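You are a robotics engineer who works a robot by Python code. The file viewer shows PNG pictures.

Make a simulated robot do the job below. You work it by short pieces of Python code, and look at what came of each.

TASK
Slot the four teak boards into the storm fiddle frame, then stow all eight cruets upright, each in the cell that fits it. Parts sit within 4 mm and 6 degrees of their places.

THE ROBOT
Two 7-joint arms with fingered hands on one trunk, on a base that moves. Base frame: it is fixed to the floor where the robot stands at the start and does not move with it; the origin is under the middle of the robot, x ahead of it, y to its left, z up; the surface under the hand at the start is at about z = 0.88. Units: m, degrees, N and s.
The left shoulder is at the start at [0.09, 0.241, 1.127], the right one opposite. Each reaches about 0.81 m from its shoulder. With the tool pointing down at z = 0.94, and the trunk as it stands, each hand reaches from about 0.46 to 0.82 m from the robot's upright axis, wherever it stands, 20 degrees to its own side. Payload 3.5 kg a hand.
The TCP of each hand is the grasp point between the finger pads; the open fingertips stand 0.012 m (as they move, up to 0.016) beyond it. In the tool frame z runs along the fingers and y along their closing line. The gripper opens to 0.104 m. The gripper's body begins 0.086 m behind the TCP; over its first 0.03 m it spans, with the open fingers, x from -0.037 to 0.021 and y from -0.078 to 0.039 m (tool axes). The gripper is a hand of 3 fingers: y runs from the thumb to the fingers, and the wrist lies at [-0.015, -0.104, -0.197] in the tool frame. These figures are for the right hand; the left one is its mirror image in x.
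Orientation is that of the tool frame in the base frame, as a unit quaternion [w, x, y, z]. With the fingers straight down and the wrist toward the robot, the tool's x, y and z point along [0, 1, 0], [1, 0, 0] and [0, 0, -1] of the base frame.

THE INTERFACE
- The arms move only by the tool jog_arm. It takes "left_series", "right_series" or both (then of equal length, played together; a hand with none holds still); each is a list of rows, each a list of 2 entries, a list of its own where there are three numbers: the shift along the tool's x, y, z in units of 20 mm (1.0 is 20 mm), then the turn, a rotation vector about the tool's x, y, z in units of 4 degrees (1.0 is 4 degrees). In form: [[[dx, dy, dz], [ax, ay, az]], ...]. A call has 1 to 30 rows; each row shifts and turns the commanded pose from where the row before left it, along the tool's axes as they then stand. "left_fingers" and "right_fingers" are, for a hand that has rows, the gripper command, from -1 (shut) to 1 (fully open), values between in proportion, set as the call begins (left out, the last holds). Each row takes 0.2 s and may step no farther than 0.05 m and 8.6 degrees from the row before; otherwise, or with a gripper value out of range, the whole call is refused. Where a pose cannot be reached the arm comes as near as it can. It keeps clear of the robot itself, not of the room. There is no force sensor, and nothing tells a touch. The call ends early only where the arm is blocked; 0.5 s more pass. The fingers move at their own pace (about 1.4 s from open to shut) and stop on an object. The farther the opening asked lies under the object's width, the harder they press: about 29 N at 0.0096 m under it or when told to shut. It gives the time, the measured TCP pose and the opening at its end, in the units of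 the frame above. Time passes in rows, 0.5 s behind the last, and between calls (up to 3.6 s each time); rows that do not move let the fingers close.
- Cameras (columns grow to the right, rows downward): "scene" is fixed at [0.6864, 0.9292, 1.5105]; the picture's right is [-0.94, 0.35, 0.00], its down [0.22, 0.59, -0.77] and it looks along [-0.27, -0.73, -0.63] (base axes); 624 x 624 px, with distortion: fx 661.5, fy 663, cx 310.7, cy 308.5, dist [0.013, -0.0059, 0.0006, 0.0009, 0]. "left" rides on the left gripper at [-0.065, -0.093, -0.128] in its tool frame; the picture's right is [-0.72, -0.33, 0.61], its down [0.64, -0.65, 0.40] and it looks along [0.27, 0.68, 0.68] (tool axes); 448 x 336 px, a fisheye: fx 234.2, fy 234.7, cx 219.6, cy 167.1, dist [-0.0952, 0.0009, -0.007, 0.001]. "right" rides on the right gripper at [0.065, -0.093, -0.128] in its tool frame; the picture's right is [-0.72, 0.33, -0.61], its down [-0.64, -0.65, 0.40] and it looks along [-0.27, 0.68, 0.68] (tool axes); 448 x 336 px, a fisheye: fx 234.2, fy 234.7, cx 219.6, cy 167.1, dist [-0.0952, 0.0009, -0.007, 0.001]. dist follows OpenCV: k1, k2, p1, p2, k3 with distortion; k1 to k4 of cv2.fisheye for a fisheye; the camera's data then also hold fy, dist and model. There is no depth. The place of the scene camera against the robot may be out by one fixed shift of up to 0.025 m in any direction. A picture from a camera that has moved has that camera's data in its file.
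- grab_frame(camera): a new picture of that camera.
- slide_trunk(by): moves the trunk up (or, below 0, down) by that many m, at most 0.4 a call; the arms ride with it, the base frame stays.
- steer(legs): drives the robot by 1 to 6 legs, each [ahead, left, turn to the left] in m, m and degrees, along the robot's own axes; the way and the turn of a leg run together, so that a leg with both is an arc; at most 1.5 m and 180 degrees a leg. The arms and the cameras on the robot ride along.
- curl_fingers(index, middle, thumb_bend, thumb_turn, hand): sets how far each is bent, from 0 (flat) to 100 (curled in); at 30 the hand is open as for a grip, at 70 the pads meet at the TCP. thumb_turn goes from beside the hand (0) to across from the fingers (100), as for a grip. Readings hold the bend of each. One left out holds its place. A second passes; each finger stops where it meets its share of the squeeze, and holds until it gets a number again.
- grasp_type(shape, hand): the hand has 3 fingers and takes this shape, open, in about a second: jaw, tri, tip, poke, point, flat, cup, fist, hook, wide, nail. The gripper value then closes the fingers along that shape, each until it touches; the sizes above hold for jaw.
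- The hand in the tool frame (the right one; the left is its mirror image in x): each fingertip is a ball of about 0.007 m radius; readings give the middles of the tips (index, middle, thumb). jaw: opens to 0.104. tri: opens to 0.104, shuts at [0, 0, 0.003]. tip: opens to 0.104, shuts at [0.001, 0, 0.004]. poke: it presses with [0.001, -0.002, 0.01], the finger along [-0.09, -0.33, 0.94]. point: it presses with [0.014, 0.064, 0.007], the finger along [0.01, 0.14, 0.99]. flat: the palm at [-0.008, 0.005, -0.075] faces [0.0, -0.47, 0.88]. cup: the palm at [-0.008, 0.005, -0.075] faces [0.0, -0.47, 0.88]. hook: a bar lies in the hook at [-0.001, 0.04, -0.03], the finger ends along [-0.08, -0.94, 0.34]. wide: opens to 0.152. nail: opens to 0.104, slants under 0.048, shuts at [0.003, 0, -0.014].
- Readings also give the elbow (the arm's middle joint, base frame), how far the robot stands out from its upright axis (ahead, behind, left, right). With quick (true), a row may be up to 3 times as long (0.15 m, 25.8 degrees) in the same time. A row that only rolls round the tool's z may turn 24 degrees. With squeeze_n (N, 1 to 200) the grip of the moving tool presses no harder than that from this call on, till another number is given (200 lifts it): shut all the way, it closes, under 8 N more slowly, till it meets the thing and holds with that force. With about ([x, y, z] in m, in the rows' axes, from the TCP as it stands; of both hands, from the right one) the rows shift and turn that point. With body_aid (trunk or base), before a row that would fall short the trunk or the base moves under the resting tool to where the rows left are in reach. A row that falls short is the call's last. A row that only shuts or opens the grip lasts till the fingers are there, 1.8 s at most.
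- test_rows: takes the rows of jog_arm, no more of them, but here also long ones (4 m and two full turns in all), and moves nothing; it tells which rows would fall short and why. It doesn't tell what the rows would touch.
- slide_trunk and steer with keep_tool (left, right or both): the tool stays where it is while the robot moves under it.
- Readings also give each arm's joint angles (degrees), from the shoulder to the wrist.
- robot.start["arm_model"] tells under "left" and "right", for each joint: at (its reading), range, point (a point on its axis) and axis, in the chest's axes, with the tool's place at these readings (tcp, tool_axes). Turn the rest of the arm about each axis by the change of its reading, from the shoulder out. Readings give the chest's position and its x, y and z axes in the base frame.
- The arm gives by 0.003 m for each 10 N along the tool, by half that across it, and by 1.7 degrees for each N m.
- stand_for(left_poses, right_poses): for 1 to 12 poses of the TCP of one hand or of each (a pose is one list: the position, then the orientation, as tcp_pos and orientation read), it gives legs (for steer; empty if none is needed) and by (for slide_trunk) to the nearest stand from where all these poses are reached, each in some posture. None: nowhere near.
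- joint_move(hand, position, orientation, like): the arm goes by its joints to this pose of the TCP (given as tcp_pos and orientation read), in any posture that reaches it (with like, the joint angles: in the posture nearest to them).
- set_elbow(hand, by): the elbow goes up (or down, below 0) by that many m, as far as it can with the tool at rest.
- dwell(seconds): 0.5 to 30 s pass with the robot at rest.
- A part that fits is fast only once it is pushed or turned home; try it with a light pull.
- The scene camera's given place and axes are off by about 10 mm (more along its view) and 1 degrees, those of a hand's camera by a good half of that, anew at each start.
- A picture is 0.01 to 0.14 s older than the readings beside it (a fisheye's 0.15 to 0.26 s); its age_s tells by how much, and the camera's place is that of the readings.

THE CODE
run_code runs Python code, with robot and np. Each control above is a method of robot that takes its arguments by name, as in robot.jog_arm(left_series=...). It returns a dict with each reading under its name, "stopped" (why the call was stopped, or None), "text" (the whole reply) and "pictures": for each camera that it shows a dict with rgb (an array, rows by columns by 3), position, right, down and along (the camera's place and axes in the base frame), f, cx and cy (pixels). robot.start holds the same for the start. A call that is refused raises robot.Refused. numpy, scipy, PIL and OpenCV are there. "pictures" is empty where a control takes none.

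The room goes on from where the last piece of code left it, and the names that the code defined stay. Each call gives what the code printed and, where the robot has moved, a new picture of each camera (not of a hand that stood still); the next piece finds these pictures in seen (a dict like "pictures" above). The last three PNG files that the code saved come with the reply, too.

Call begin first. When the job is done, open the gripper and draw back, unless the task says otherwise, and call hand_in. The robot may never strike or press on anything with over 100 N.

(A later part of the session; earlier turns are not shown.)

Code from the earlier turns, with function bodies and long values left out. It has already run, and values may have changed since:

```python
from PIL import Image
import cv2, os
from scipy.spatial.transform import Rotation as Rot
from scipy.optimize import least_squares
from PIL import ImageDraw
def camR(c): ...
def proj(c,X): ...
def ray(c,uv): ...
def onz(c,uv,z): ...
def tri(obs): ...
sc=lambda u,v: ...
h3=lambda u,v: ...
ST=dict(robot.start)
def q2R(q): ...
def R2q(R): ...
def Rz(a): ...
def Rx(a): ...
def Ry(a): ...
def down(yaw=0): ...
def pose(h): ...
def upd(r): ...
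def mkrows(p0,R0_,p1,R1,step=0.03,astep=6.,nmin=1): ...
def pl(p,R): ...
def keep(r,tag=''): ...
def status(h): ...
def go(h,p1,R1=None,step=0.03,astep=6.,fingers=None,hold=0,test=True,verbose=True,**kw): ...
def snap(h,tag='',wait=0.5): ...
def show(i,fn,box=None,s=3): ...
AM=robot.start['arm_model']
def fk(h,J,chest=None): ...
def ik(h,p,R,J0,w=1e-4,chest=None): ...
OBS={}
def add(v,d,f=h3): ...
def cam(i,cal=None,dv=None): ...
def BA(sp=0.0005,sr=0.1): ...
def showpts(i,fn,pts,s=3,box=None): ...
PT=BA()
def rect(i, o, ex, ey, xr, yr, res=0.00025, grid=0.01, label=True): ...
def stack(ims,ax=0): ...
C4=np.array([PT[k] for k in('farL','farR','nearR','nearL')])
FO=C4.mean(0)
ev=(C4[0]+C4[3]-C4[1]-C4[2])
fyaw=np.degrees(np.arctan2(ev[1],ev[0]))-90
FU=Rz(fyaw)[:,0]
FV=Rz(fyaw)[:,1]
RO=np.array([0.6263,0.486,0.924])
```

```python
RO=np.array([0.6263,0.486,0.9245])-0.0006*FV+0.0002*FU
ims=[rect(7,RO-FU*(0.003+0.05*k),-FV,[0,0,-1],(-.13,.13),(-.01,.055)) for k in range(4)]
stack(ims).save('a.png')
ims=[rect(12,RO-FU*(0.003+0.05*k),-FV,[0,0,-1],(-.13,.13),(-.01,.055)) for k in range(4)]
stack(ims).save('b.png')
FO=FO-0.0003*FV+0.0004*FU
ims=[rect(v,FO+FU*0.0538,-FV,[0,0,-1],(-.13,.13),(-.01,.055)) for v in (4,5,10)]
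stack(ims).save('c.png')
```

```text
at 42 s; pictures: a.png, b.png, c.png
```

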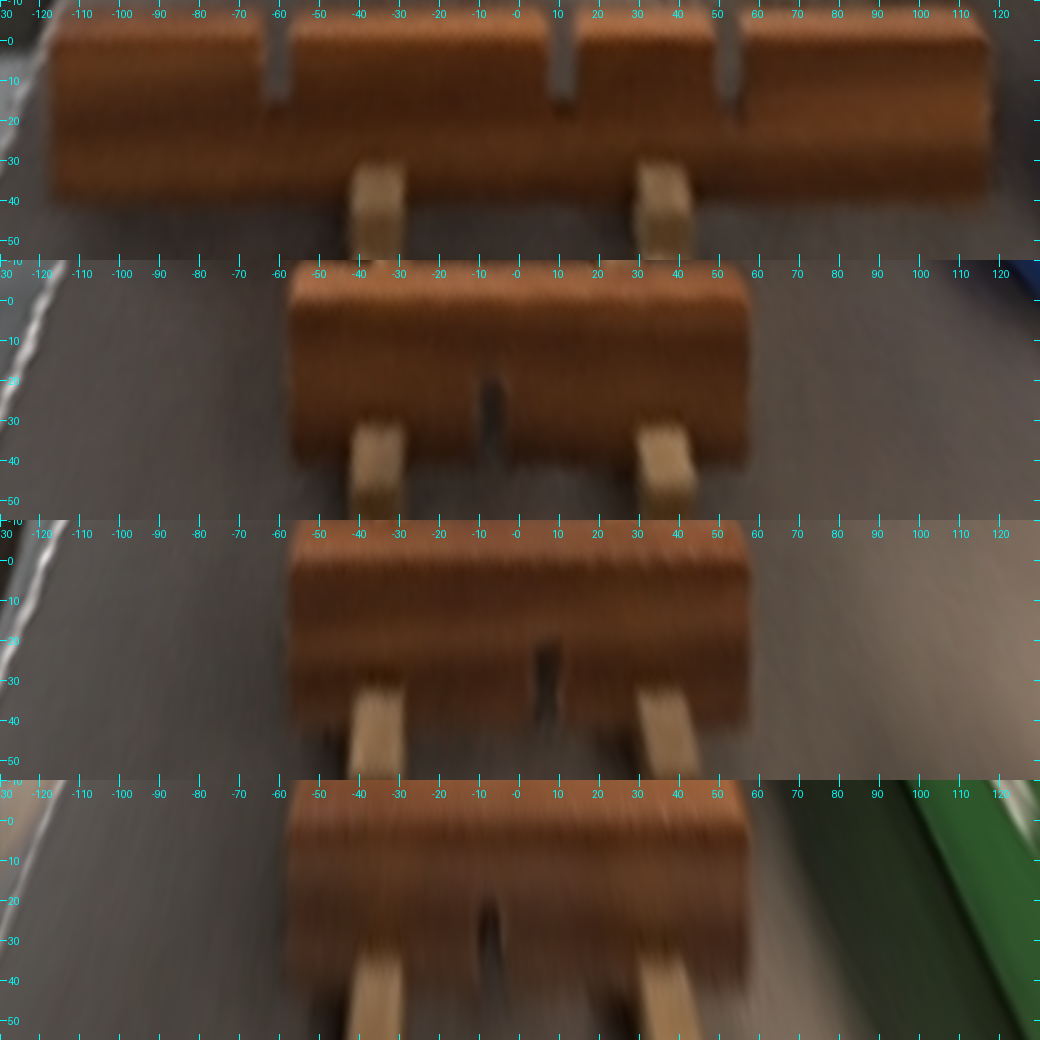

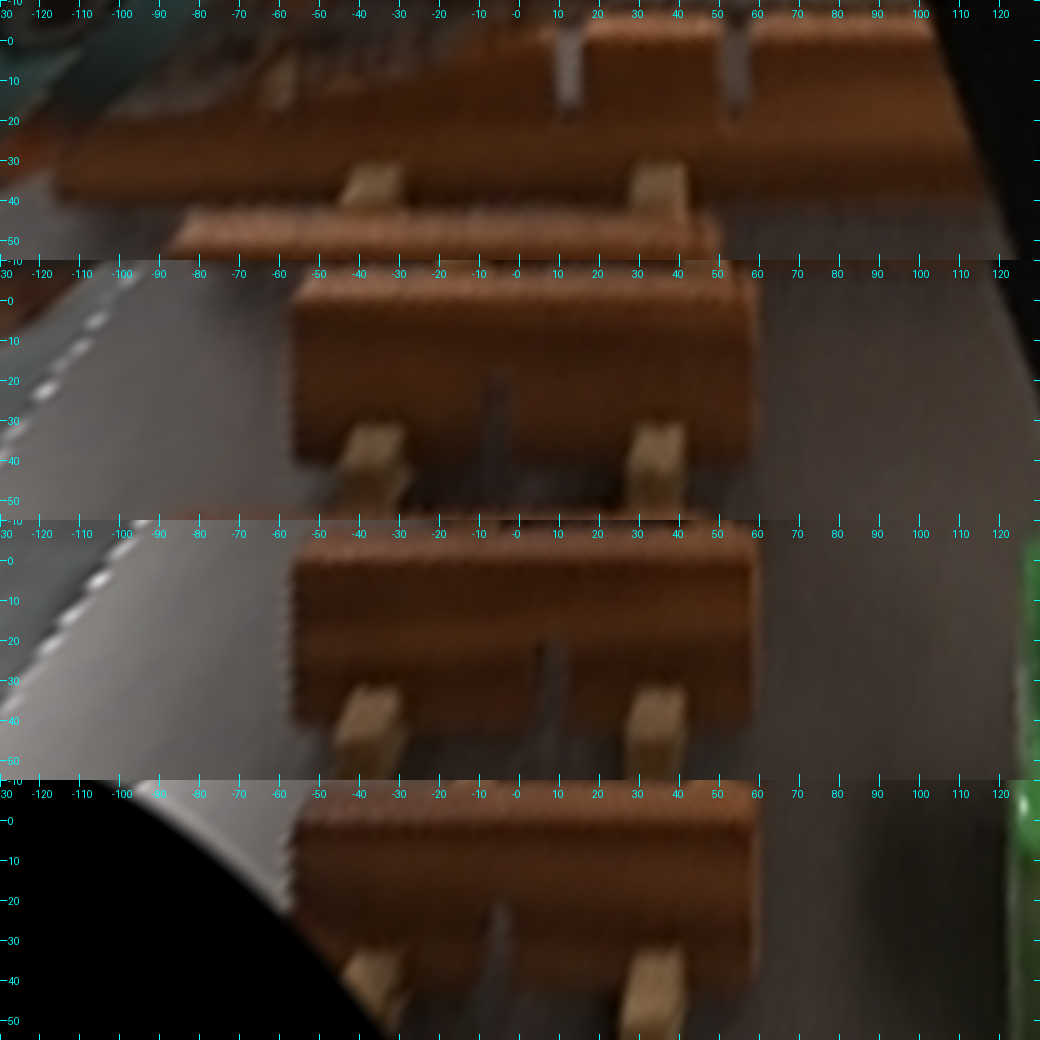

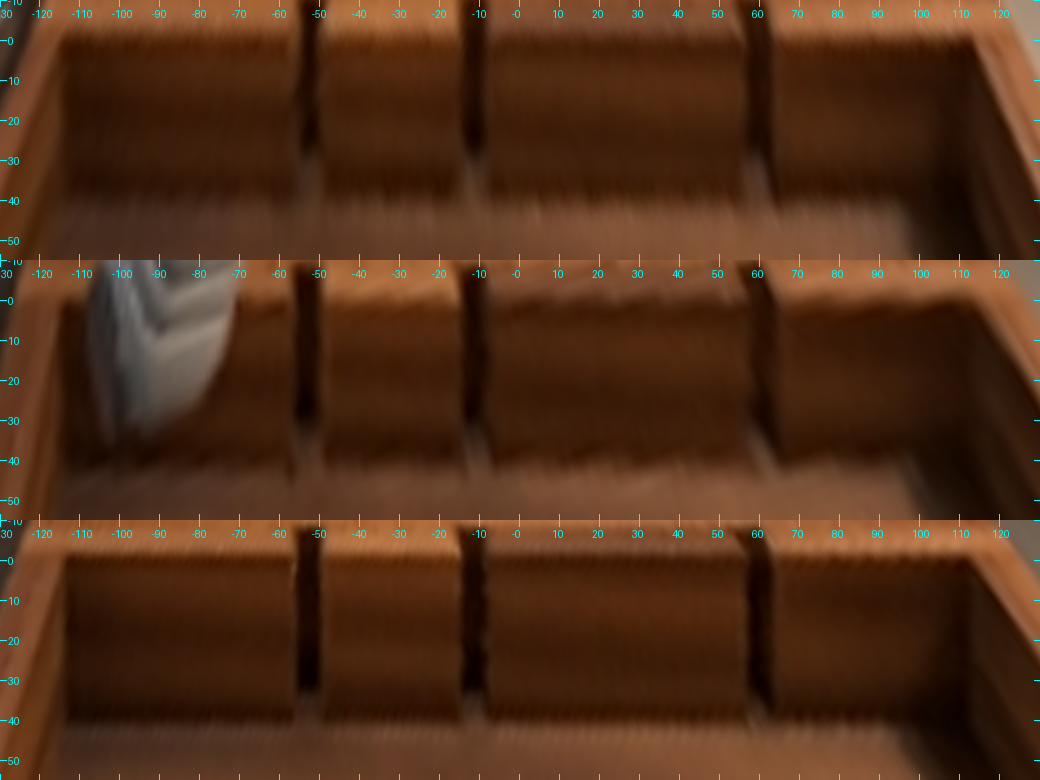

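```python
def F(a,b,z): 
    p=FO-FV*a-FU*b; return np.array([p[0],p[1],z])
def RK(a,b,z):
    p=RO-FV*a-FU*b; return np.array([p[0],p[1],z])
def tpath(h,wps):
    p,R=pose(h);rows=[]
    for p1,R1 in wps:
        rows+=mkrows(p,R,np.array(p1,float),R1,1.0,60);p,R=np.array(p1,float),R1
    return robot.test_rows(**{h+'_series':rows})['text'].split('\n')[0],len(rows)
y0=fyaw
print(tpath('left',[(RK(0,0,1.05),down(y0)),(RK(0,0,.912),down(y0)),(RK(0,0,1.08),down(y0)),([0.42,0.38,1.08],down(y0)),(F(0,0,1.08),down(y0-90)),(F(0,0,1.08),down(y0-180)),(F(0,0,.915),down(y0-180))]))
print(tpath('left',[(RK(0,0,1.05),down(y0)),(RK(0,0,.912),down(y0)),(RK(0,0,1.08),down(y0)),([0.42,0.38,1.08],down(y0)),(F(0.06,-0.02,1.05),down(y0+90)),(F(0.06,-0.02,.915),down(y0+90))]))
def margin(h,J):
    rg=np.array(AM[h]['range']);return np.min(np.minimum(J-rg[:,0],rg[:,1]-J))
def bestik(h,p,R,chest=None,n=6):
    rg=np.array(AM[h]['range']);mid=rg.mean(1);hw=(rg[:,1]-rg[:,0])/2;out=[]
    rs=np.random.RandomState(0)
    for k in range(n):
        J0=np.array([80,40,-50,90,70,-70,0])+rs.randn(7)*[15,15,25,20,40,20,90]
        J0=np.clip(J0,rg[:,0]+1,rg[:,1]-1)
        def f(J):
            pp,RR,_=fk(h,J,chest)
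            return np.r_[(pp-p)*30,3*Rot.from_matrix(RR@R.T).as_rotvec(),0.05*((J-mid)/hw)**4]
        s=least_squares(f,J0,bounds=(rg[:,0],rg[:,1]),max_nfev=60)
        out.append((round(s.cost,5),s.x.round(0),round(np.linalg.norm(s.fun[:6]),3)))
    return sorted(out,key=lambda t:t[0])[0]
cp=np.array(ST['chest position']);cR=np.array(ST['chest axes']).T
for nm,ch in [('now',(cp,cR)),('up.1',(cp+[-0.03,0,0.097],Ry(1.5))),('up.1 fwd.06',(cp+[0.03,0,0.097],Ry(1.5))),('up.1 fwd.06 left.1',(cp+[0.03,0.1,0.097],Ry(1.5)))]:
    print(nm)
    for p_,R_ in [(RK(0,0,.912),down(y0)),(F(0,0,1.05),down(y0-180)),(F(0,0,.915),down(y0-180)),(F(0.06,-0.02,.915),down(y0+90)),(F(-0.05,-0.02,.915),down(y0+90))]:
        print('  ',bestik('left',p_,R_,ch,3))
```

```text
('every row is in reach', 9)
('every row is in reach', 7)
now
   (np.float64(0.0), array([ 71.,  32., -61.,  55.,  49., -55.,  26.]), np.float64(0.0))
   (np.float64(0.00093), array([ 106.,   16., -103.,   72.,  134., -103., -120.]), np.float64(0.001))
   (np.float64(0.00058), array([  89.,   14., -102.,   67.,  120.,  -96., -126.]), np.float64(0.001))
   (np.float64(0.00203), array([ 100.,   -9., -120.,   69.,   97., -100.,  169.]), np.float64(0.001))
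   (np.float64(0.00185), array([ 104.,   10., -123.,   91.,   93.,  -95.,  172.]), np.float64(0.002))
up.1
   (np.float64(0.0363), array([ 66.,  12., -59.,  12.,  57., -29.,   4.]), np.float64(0.268))
   (np.float64(0.00083), array([  89.,   10., -103.,   57.,  123., -102., -130.]), np.float64(0.001))
   (np.float64(0.00088), array([  71.,    0.,  -97.,   32.,  106.,  -99., -144.]), np.float64(0.002))
   (np.float64(0.00159), array([  70.,  -14., -103.,   42.,   65., -103.,  154.]), np.float64(0.001))
   (np.float64(0.00132), array([  77.,    9., -111.,   71.,   71.,  -99.,  162.]), np.float64(0.001))
up.1 fwd.06
   (np.float64(0.0), array([ 52.,  30., -53.,  54.,  40., -47.,  26.]), np.float64(0.0))
   (np.float64(0.00051), array([  89.,   19., -101.,   80.,  123.,  -95., -118.]), np.float64(0.001))
   (np.float64(0.00041), array([  71.,   14.,  -99.,   65.,  108.,  -90., -127.]), np.float64(0.001))
   (np.float64(0.00214), array([  74.,   -7., -111.,   65.,   76., -103.,  172.]), np.float64(0.002))
   (np.float64(0.00211), array([  70.,   16., -103.,   88.,   63., -108.,  172.]), np.float64(0.002))
up.1 fwd.06 left.1
   (np.float64(1e-05), array([ 56.,  23., -63.,  57.,  32., -51.,  43.]), np.float64(0.0))
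   (np.float64(0.00058), array([  86.,    2.,  -98.,   65.,  122.,  -96., -114.]), np.float64(0.001))
   (np.float64(0.00061), array([  69.,   -5.,  -96.,   45.,  106.,  -93., -127.]), np.float64(0.001))
   (np.float64(0.04441), array([  61.,  -23.,  -90.,   43.,   50., -108.,  161.]), np.float64(0.288))
   (np.float64(0.0023), array([  69.,   -3., -102.,   70.,   66., -109.,  172.]), np.float64(0.003))
at 42 s; pictures: scene
```

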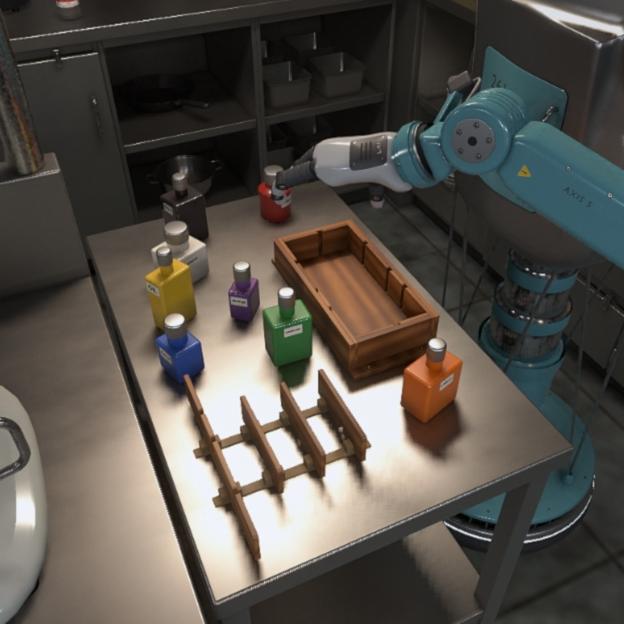

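```python
go('left',[0.48,0.45,1.08],down(y0),fingers=-0.3)
go('left',RK(-0.006,0,0.975),down(y0))
print(ST['left_fingertips'],ST['left_bend'])
i=snap('left');j=snap('scene');print(i,j)
p,R=pose('left');tips={n:p+R@np.array(t) for n,t in zip(('i','m','t'),ST['left_fingertips'])}
tips.update(e1=RK(-.1175,0,.9245),e2=RK(.1175,0,.9245),c=RK(-.006,0,.9245))
showpts(i,'a.png',tips);showpts(j,'b.png',tips,4,(140,300,400,570))
```

```text
left p=[0.4785 0.4532 1.0784] rv=[-0.1 -0.6  4.1] w=0.036 J=[76.0, 55.2, -54.5, 110.5, 55.5, -87.8, 49.8] el=[0.184, 0.6482, 1.1768] err mm [-1.5  3.2 -1.6] deg [-0.1 -0.6  0.3]
left p=[0.6258 0.49   0.9747] rv=[-0.2  0.4  3.4] w=0.036 J=[75.9, 34.8, -59.2, 59.3, 51.8, -63.1, 24.6] el=[0.2496, 0.5607, 1.1524] err mm [-0.3 -1.4 -0.3] deg [-0.3  0.4 -0.4]
[[-0.0059, 0.0249, 0.0039], [0.0113, 0.0251, 0.0046], [-0.0008, -0.0258, 0.004]] [56.0, 56.0, 56.0, 100.0]
13 14
at 47 s; pictures: scene, left, a.png, b.png
```

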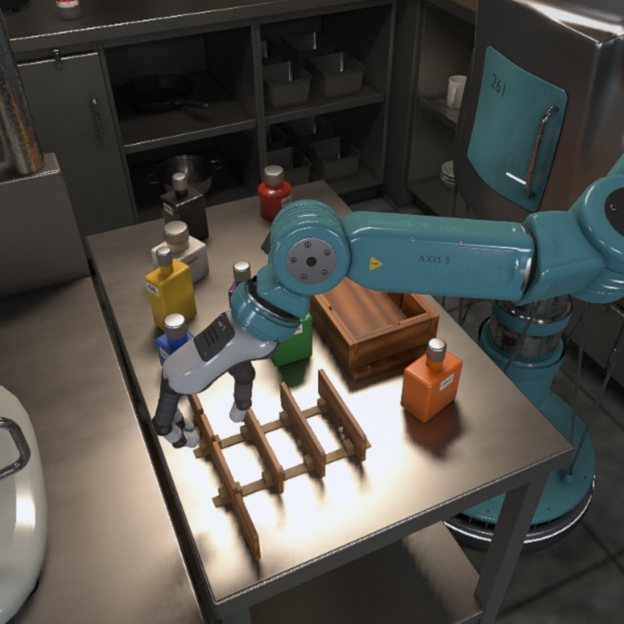

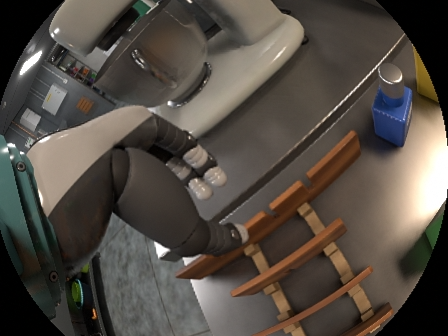

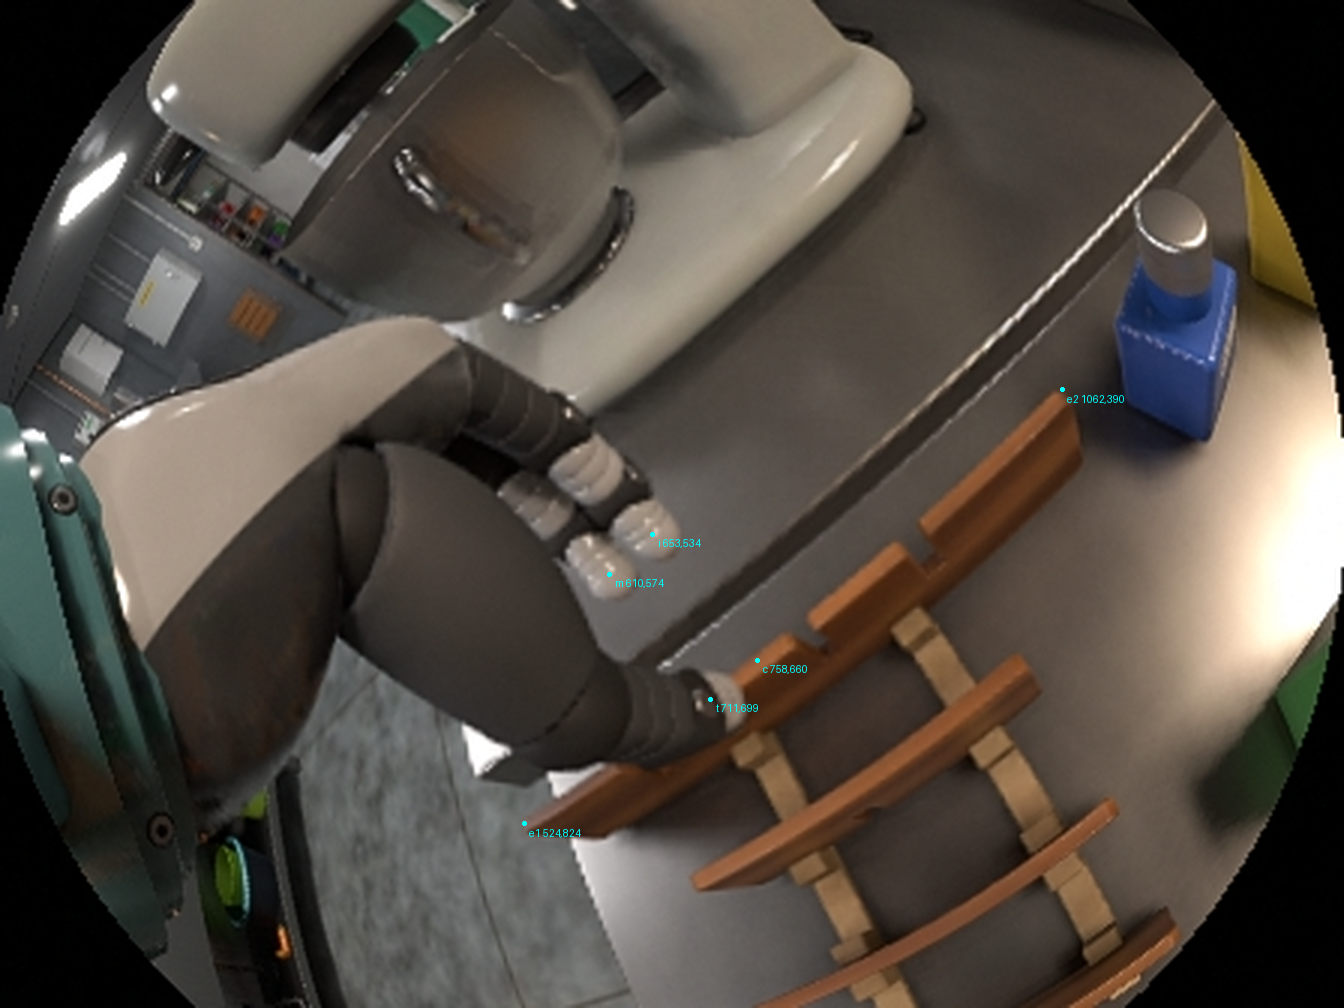

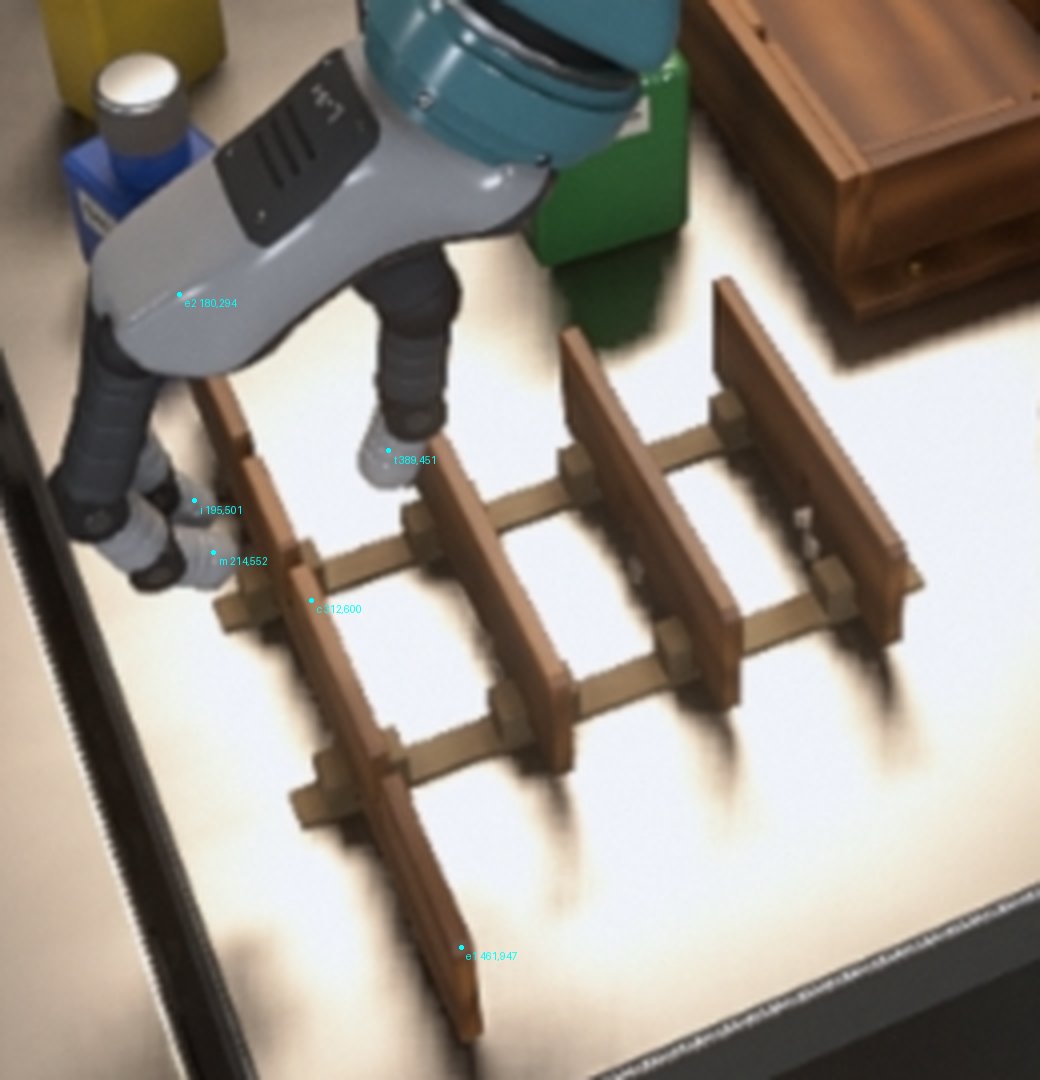

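```python
go('left',RK(-0.006,0,0.94),down(y0),step=0.015)
go('left',RK(-0.006,0,0.9185),down(y0),step=0.01)
i0=snap('left')
r=upd(robot.jog_arm(left_series=[[[0,0,0],[0,0,0]]]*5,left_fingers=-1,squeeze_n=20))
print(status('left'),ST['left_fingertips'],ST['left_bend'])
i=snap('left');j=snap('scene');print(i0,i,j)
show(i0,'a.png');show(i,'b.png');show(j,'c.png',(140,300,400,570),4)
```

```text
left p=[0.6262 0.4909 0.9406] rv=[0.2 0.1 4.1] w=0.036 J=[72.7, 33.9, -59.6, 57.8, 49.4, -59.2, 25.8] el=[0.2496, 0.5597, 1.1348] err mm [ 0.1 -0.5  0.6] deg [0.2 0.1 0.2]
left p=[0.6266 0.4896 0.9184] rv=[ 0.1 -0.4  4. ] w=0.036 J=[70.6, 33.1, -59.6, 56.0, 48.5, -56.0, 25.7] el=[0.2472, 0.552, 1.1251] err mm [ 0.5 -1.8 -0.1] deg [ 0.1 -0.4  0.1]
left p=[0.6268 0.49   0.9188] rv=[ 0.1 -0.4  4. ] w=0.0 J=[70.7, 33.1, -59.6, 56.0, 48.5, -56.0, 25.7] el=[0.2472, 0.552, 1.1251] [[-0.008, 0.0075, 0.004], [0.0112, 0.0064, 0.0044], [-0.0006, -0.0078, 0.003]] [70.0, 70.0, 70.0, 100.0]
15 16 17
at 53 s; pictures: scene, left, a.png, b.png, c.png
```

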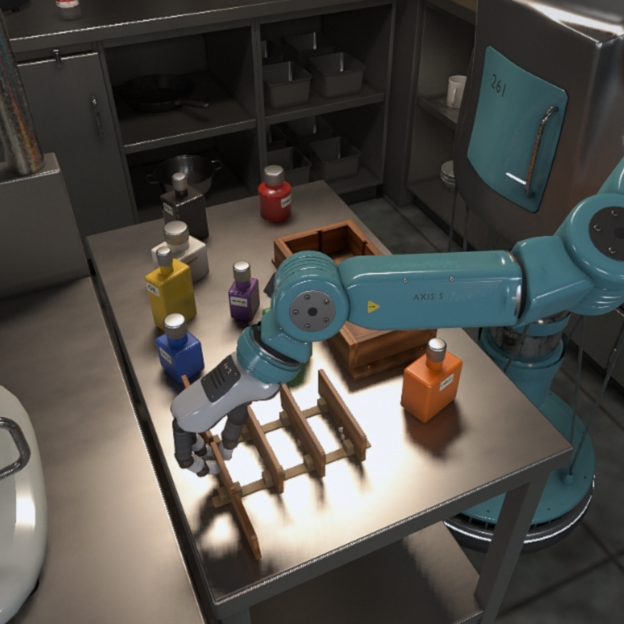

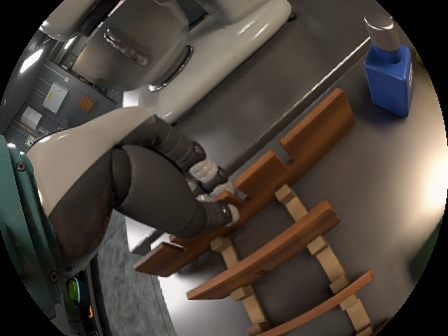

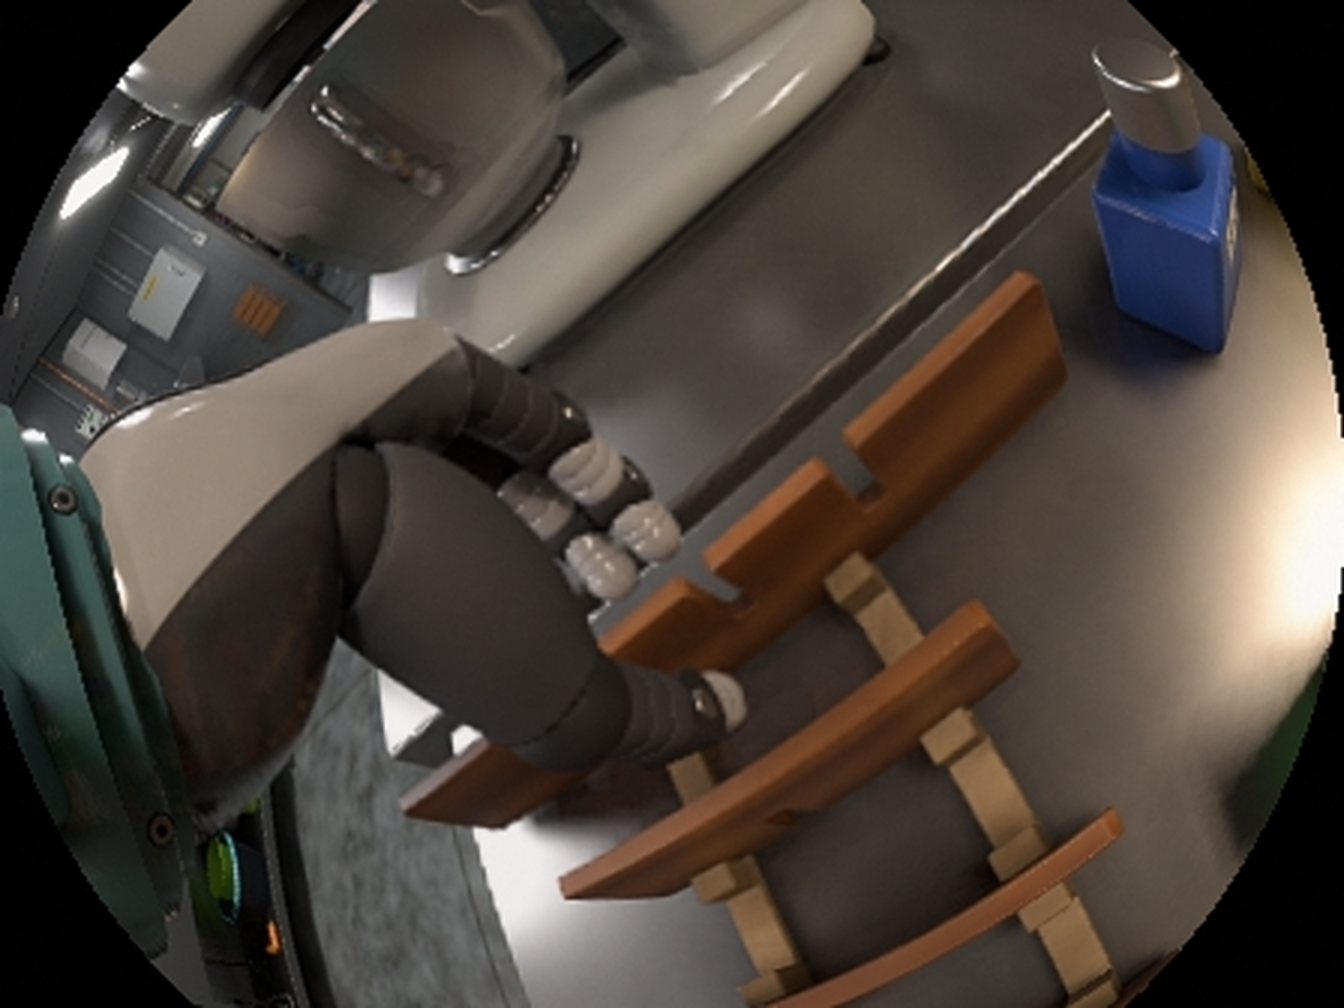

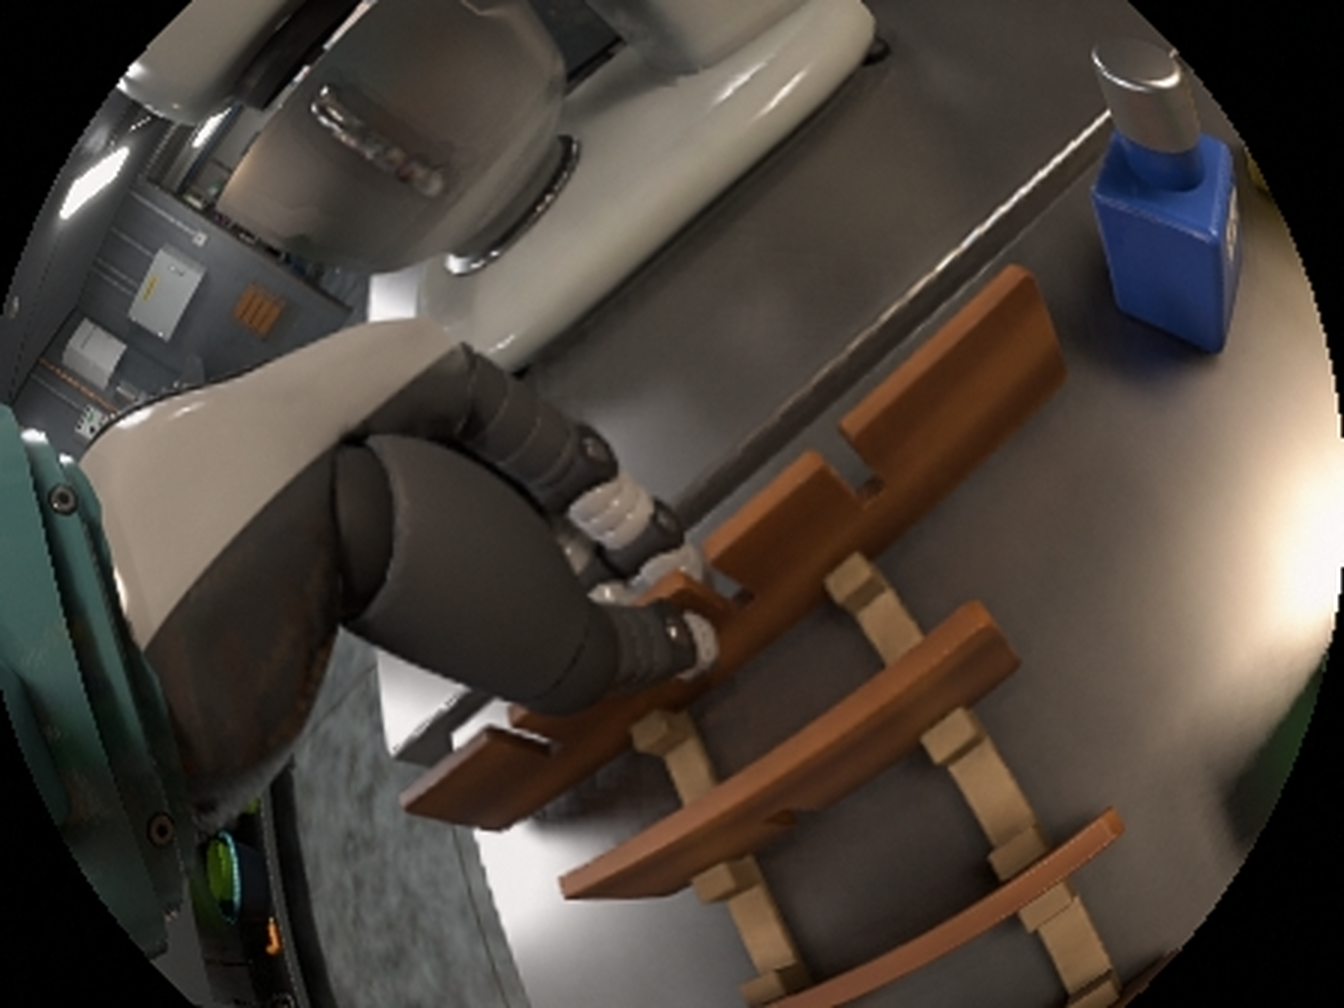

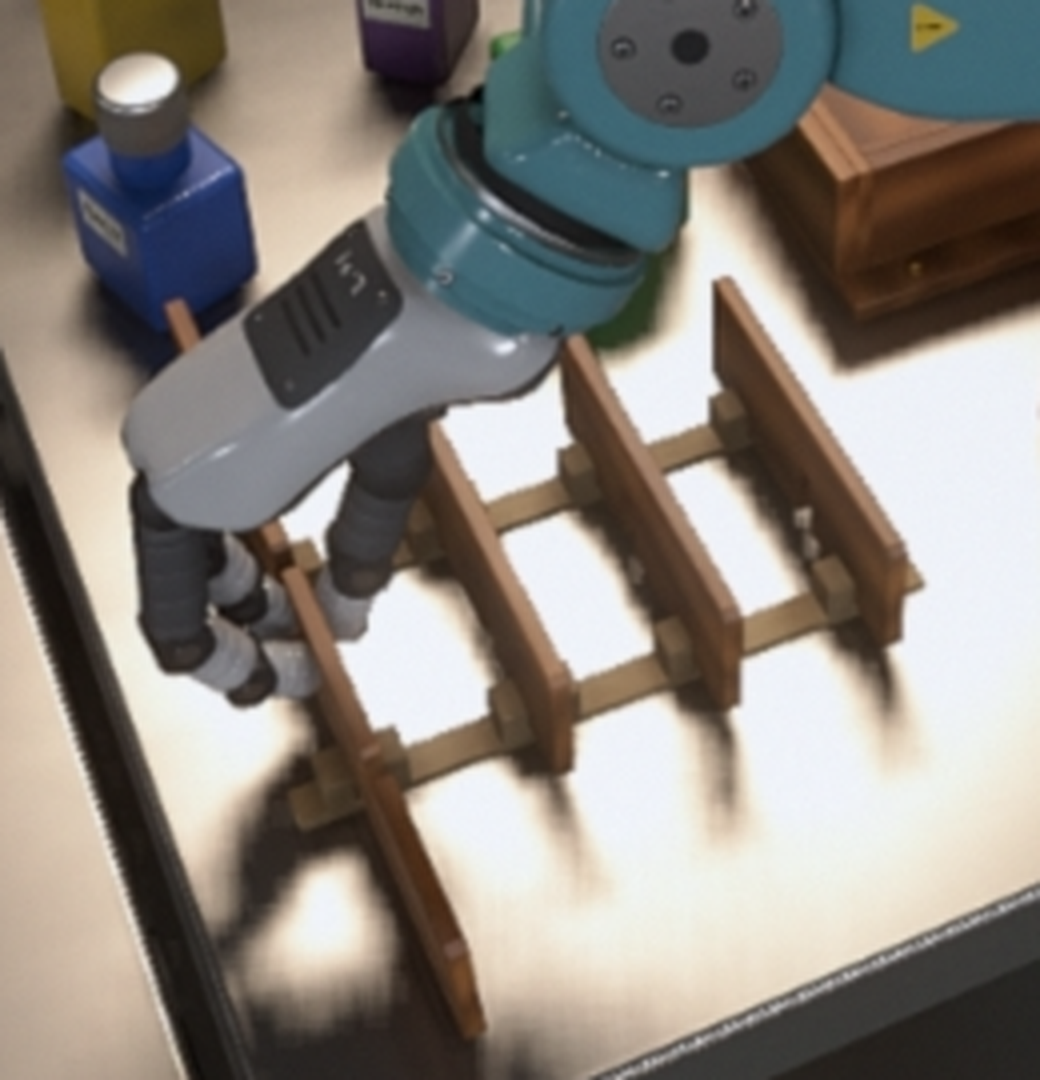

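```python
p,R=pose('left')
go('left',p+[0,0,0.024],R,step=0.006)
print(ST['left_fingertips'],ST['left_bend'])
i=snap('left');j=snap('scene');print(i,j)
show(i,'b.png');show(j,'c.png',(140,300,400,570),4)
```

```text
left p=[0.6278 0.4897 0.943 ] rv=[ 0.1 -0.4  4. ] w=0.0 J=[73.2, 34.3, -61.1, 58.0, 50.2, -58.3, 26.5] el=[0.2469, 0.5607, 1.1404] err mm [ 1.  -0.2  0.2] deg [0. 0. 0.]
[[-0.0104, 0.0046, 0.0031], [0.0121, 0.0049, 0.003], [-0.002, -0.0102, 0.0046]] [71.0, 71.0, 70.0, 100.0]
18 19
at 55 s; pictures: scene, left, b.png, c.png
```

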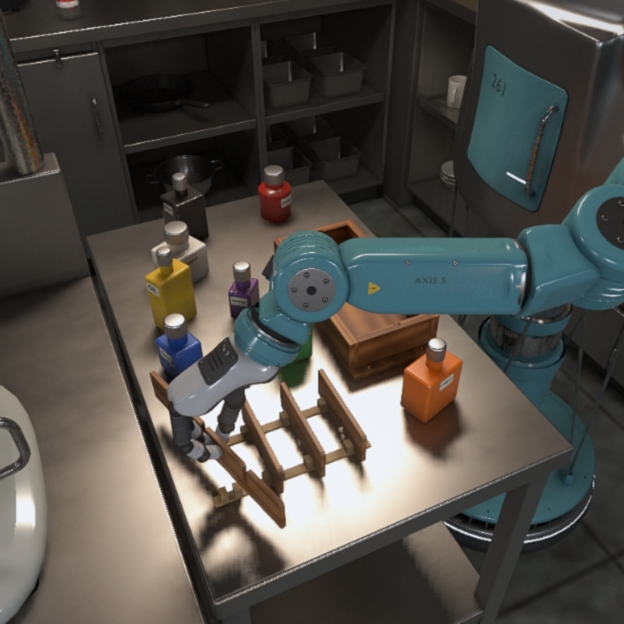

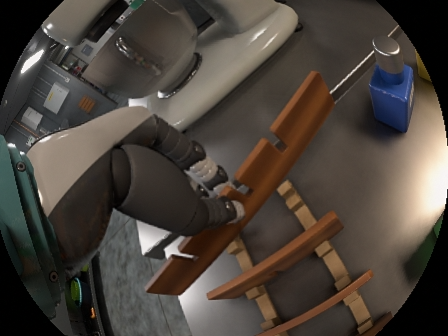

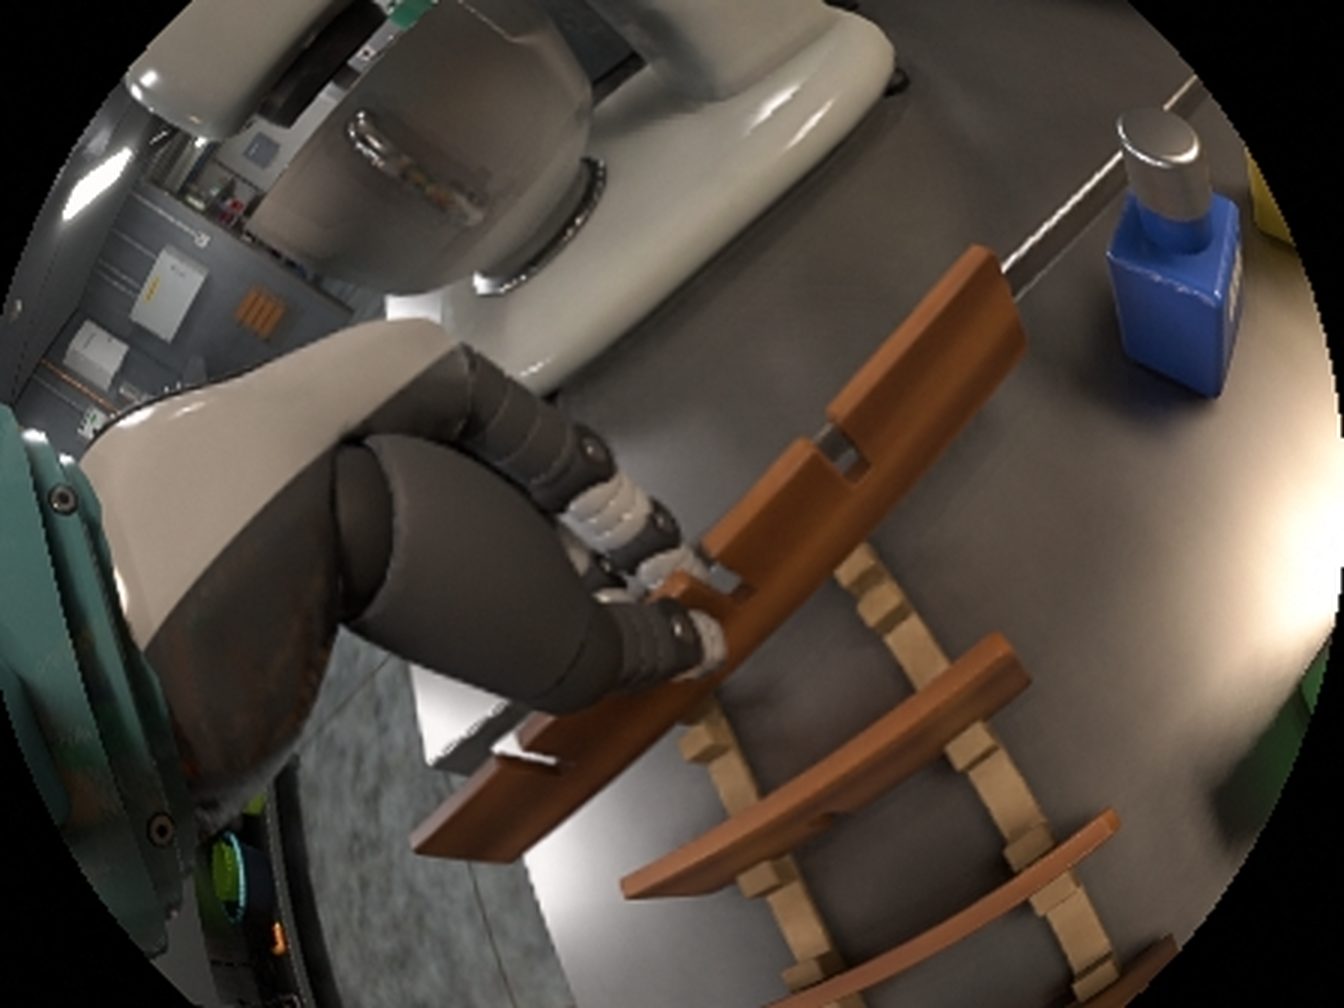

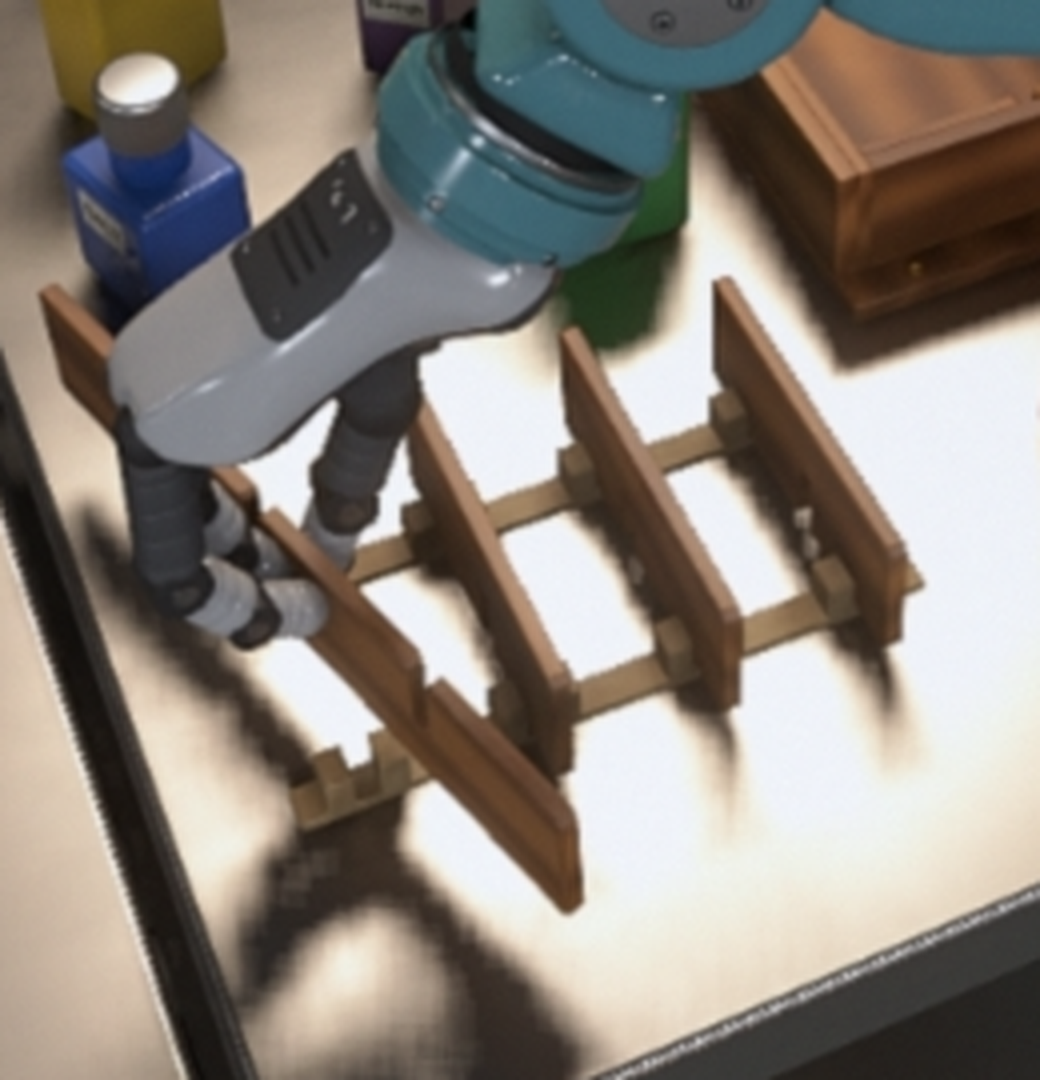

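```python
from scipy.ndimage import map_coordinates
TH=0.006;NW=0.0076
def board_model(L,notches,top):
    # object frame: x along, y thickness, z up, origin at the middle of the top edge
    H=0.04;prof=[];boxes=[]
    xs=[-L/2]+[v for n in notches for v in (n-NW/2,n+NW/2)]+[L/2]
    if top:
        prof=[(-L/2,-H),(-L/2,0)]
        for n in notches: prof+=[(n-NW/2,0),(n-NW/2,-H/2),(n+NW/2,-H/2),(n+NW/2,0)]
        prof+=[(L/2,0),(L/2,-H)]; boxes.append(([-L/2,-TH/2,-H],[L/2,TH/2,-H/2]))
    else:
        prof=[(-L/2,0),(-L/2,-H)]
        for n in notches: prof+=[(n-NW/2,-H),(n-NW/2,-H/2),(n+NW/2,-H/2),(n+NW/2,-H)]
        prof+=[(L/2,-H),(L/2,0)]; boxes.append(([-L/2,-TH/2,-H/2],[L/2,TH/2,0]))
    for k in range(0,len(xs),2): boxes.append(([xs[k],-TH/2,-H],[xs[k+1],TH/2,0]))
    E=[]
    for k in range(len(prof)):
        a,b=prof[k],prof[(k+1)%len(prof)]
        for y in(-TH/2,TH/2): E.append((np.array([a[0],y,a[1]]),np.array([b[0],y,b[1]])))
        E.append((np.array([a[0],-TH/2,a[1]]),np.array([a[0],TH/2,a[1]])))
    return dict(E=E,boxes=[(np.array(a),np.array(b)) for a,b in boxes],L=L)
def samples(M,ds=0.0025,m=0.002):
    Pn=[];D=[]
    for a,b in M['E']:
        l=np.linalg.norm(b-a);d=(b-a)/l
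        n=max(1,int((l-2*m)/ds))
        for t in (np.linspace(m,l-m,n) if n>1 else [l/2]): Pn.append(a+d*t);D.append(d)
    return np.array(Pn),np.array(D)
def hits(o,d,boxes,tmax=None,shr=0.0):
    h=np.zeros(len(d),bool)
    for lo,hi in boxes:
        with np.errstate(divide='ignore',invalid='ignore'):
            t1=(lo+shr-o)/d;t2=(hi-shr-o)/d
        tn=np.nanmax(np.minimum(t1,t2),1);tf=np.nanmin(np.maximum(t1,t2),1)
        h|=(tn<tf)&(tf>0)&((tn<tmax) if tmax is not None else True)
    return h
def isbrown(c):
    c=np.asarray(c,float);return (c[...,0]>1.25*c[...,1])&(c[...,1]>1.1*c[...,2])&(c[...,0]>28)
def prof_at(img,uv,n,ts):
    pts=uv[:,None,:]+ts[None,:,None]*n[:,None,:]
    return np.stack([map_coordinates(img[...,k],[pts[...,1],pts[...,0]],order=1,mode='nearest') for k in range(3)],-1)
def sil_meas(c,M,T,rng=3.0,inside=isbrown,outside=lambda c:~isbrown(c),mask=None,minc=14):
    p,R=T;Pn,D=samples(M)
    o=R.T@(c['position']-p);d=Pn-o
    vis=~hits(o,d,M['boxes'],0.999,0.0001)
    nn=np.cross(d,D);nn/=np.linalg.norm(nn,axis=1)[:,None]
    hp=hits(o,d+nn*0.0004,M['boxes']);hm=hits(o,d-nn*0.0004,M['boxes'])
    sil=vis&(hp!=hm);nn[hp]*=-1
    sil&=~hits(o,d+nn*0.003,M['boxes'])
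    Pn,D,nn=Pn[sil],D[sil],nn[sil]
    X=p+Pn@R.T;uv=proj(c,X);t=proj(c,X+D@R.T*1e-4)-uv;t/=np.linalg.norm(t,axis=1)[:,None]
    n=np.stack([-t[:,1],t[:,0]],1);n*=np.sign(np.sum(n*(proj(c,X+nn@R.T*1e-4)-uv),1))[:,None]
    ts=np.arange(-rng-2,rng+2.01,0.25);pr=prof_at(c['rgb'].astype(float),uv,n,ts)
    out=[]
    H,W=c['rgb'].shape[:2]
    for k in range(len(uv)):
        if not(2<uv[k,0]<W-3 and 2<uv[k,1]<H-3): continue
        if mask is not None and mask[int(uv[k,1]),int(uv[k,0])]: continue
        q=pr[k];ok=inside(q[:-14])&outside(q[14:]);g=np.linalg.norm(q[14:]-q[:-14],axis=1)*ok
        if g.max()<minc: continue
        g2=np.linalg.norm(q[10:-4]-q[4:-10],axis=1)*ok
        j=int(np.argmax(g2));a,b=q[j],q[j+14]
        if c['model']=='fisheye' and b.max()<6: continue
        al=(q[j:j+15]-a)@(b-a)/((b-a)@(b-a))
        s=ts[j]+3.5*(1-np.trapezoid(np.clip(al,0,1))/14)
        out.append((Pn[k],uv[k]+s*n[k],n[k]))
    return [np.array(x) for x in zip(*out)] if out else None
def pert(T,x): return T[0]+x[:3],Rot.from_rotvec(x[3:]).as_matrix()@T[1]
def fit_sil(cs,M,T,rngs=(5,3,2,1.5),sig=(0.01,0.2),masks=None,**kw):
    T0=T
    for rg in rngs:
        ms=[sil_meas(c,M,T,rg,mask=(masks[k] if masks else None),**kw) for k,c in enumerate(cs)]
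        def f(x):
            p,R=pert(T,x)
            return np.concatenate([np.sum((proj(c,p+m[0]@R.T)-m[1])*m[2],1)/0.3 for c,m in zip(cs,ms) if m]+[(p-T0[0])/sig[0],Rot.from_matrix(R@T0[1].T).as_rotvec()/sig[1]])
        s=least_squares(f,np.zeros(6),loss='cauchy',f_scale=max(1,rg/1.5),x_scale=[1e-3]*3+[1e-2]*3);T=pert(T,s.x)
    r=s.fun[:-6]*0.3
    sd=np.sqrt(np.diag(np.linalg.inv(s.jac.T@s.jac)))
    return T,dict(n=len(r),med=np.median(np.abs(r)).round(2),sd=np.r_[sd[:3]*1000,np.degrees(sd[3:])].round(2)),ms
def overlay(c,items,fn,s=3,box=None,ms=None):
    im=Image.fromarray(c['rgb']);x0=y0_=0
    if box: im=im.crop(box);x0,y0_=box[:2]
    im=im.resize((im.width*s,im.height*s),Image.BICUBIC);d=ImageDraw.Draw(im)
    for M,T,col in items:
        Pn,D=samples(M,0.002,0.0);o=T[1].T@(c['position']-T[0])
        vis=~hits(o,Pn-o,M['boxes'],0.999,0.0001)
        for u,v in (proj(c,T[0]+Pn[vis]@T[1].T)-[x0,y0_]+.5)*s-.5: d.point([u,v],fill=col);d.point([u+1,v],fill=col)
    if ms is not None:
        for u,v in (ms[1]-[x0,y0_]+.5)*s-.5: d.ellipse([u-1,v-1,u+1,v+1],fill=(255,0,255))
    if fn: im.save(fn)
    return im
LONG=board_model(0.235,[-0.0611,0.0109,0.053],True)
RB=np.array([-FV,FU,[0,0,1.]]).T   # board x = a axis, y = away from robot
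def desc(T,ref=RB): return f"p={T[0]} rot(about a,u,z)={np.degrees(Rot.from_matrix(ref.T@T[1]@np.eye(3)).as_rotvec()).round(2)}"
for v in (13,15,16):
    T,info,ms=fit_sil([cam(v)],LONG,(RO,RB));print(v,desc(T),info)
T,info,ms=fit_sil([cam(18)],LONG,(RO+[-0.002,0,0.024],Rz(13)@RB),rngs=(8,6,4,3,2,1.5));print(desc(T),info)
overlay(cam(18),[(LONG,T,(0,255,255))],'a.png',ms=ms[0])
overlay(cam(19),[(LONG,T,(0,255,255))],'b.png',4,(140,300,400,570))
upd(robot.dwell(seconds=3));i=snap('left');T2,info,ms=fit_sil([cam(i)],LONG,T);print(i,desc(T2),info,ST['left_fingertips'])
```

```text
13 p=[0.6255 0.4862 0.9244] rot(about a,u,z)=[-1.2  -0.41 -0.23] {'n': 182, 'med': np.float64(0.16), 'sd': array([0.18, 0.11, 0.32, 0.17, 0.15, 0.08])}
15 p=[0.6245 0.4851 0.9231] rot(about a,u,z)=[-2.24 -0.19 -0.23] {'n': 162, 'med': np.float64(0.13), 'sd': array([0.16, 0.1 , 0.2 , 0.12, 0.14, 0.07])}
16 p=[0.627  0.4851 0.9228] rot(about a,u,z)=[-6.36 -0.32  0.03] {'n': 171, 'med': np.float64(0.17), 'sd': array([0.18, 0.1 , 0.2 , 0.12, 0.17, 0.08])}
p=[0.6275 0.4839 0.9472] rot(about a,u,z)=[-1.08  0.42  7.99] {'n': 187, 'med': np.float64(0.16), 'sd': array([0.16, 0.1 , 0.19, 0.11, 0.16, 0.08])}
20 p=[0.6279 0.4869 0.9473] rot(about a,u,z)=[-3.12  5.    7.85] {'n': 190, 'med': np.float64(0.16), 'sd': array([0.19, 0.11, 0.22, 0.12, 0.16, 0.09])} [[-0.0029, 0.0069, 0.005], [0.011, 0.0053, 0.0016], [0.0009, -0.0099, 0.0039]]
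at 59 s; pictures: scene, a.png, b.png
```

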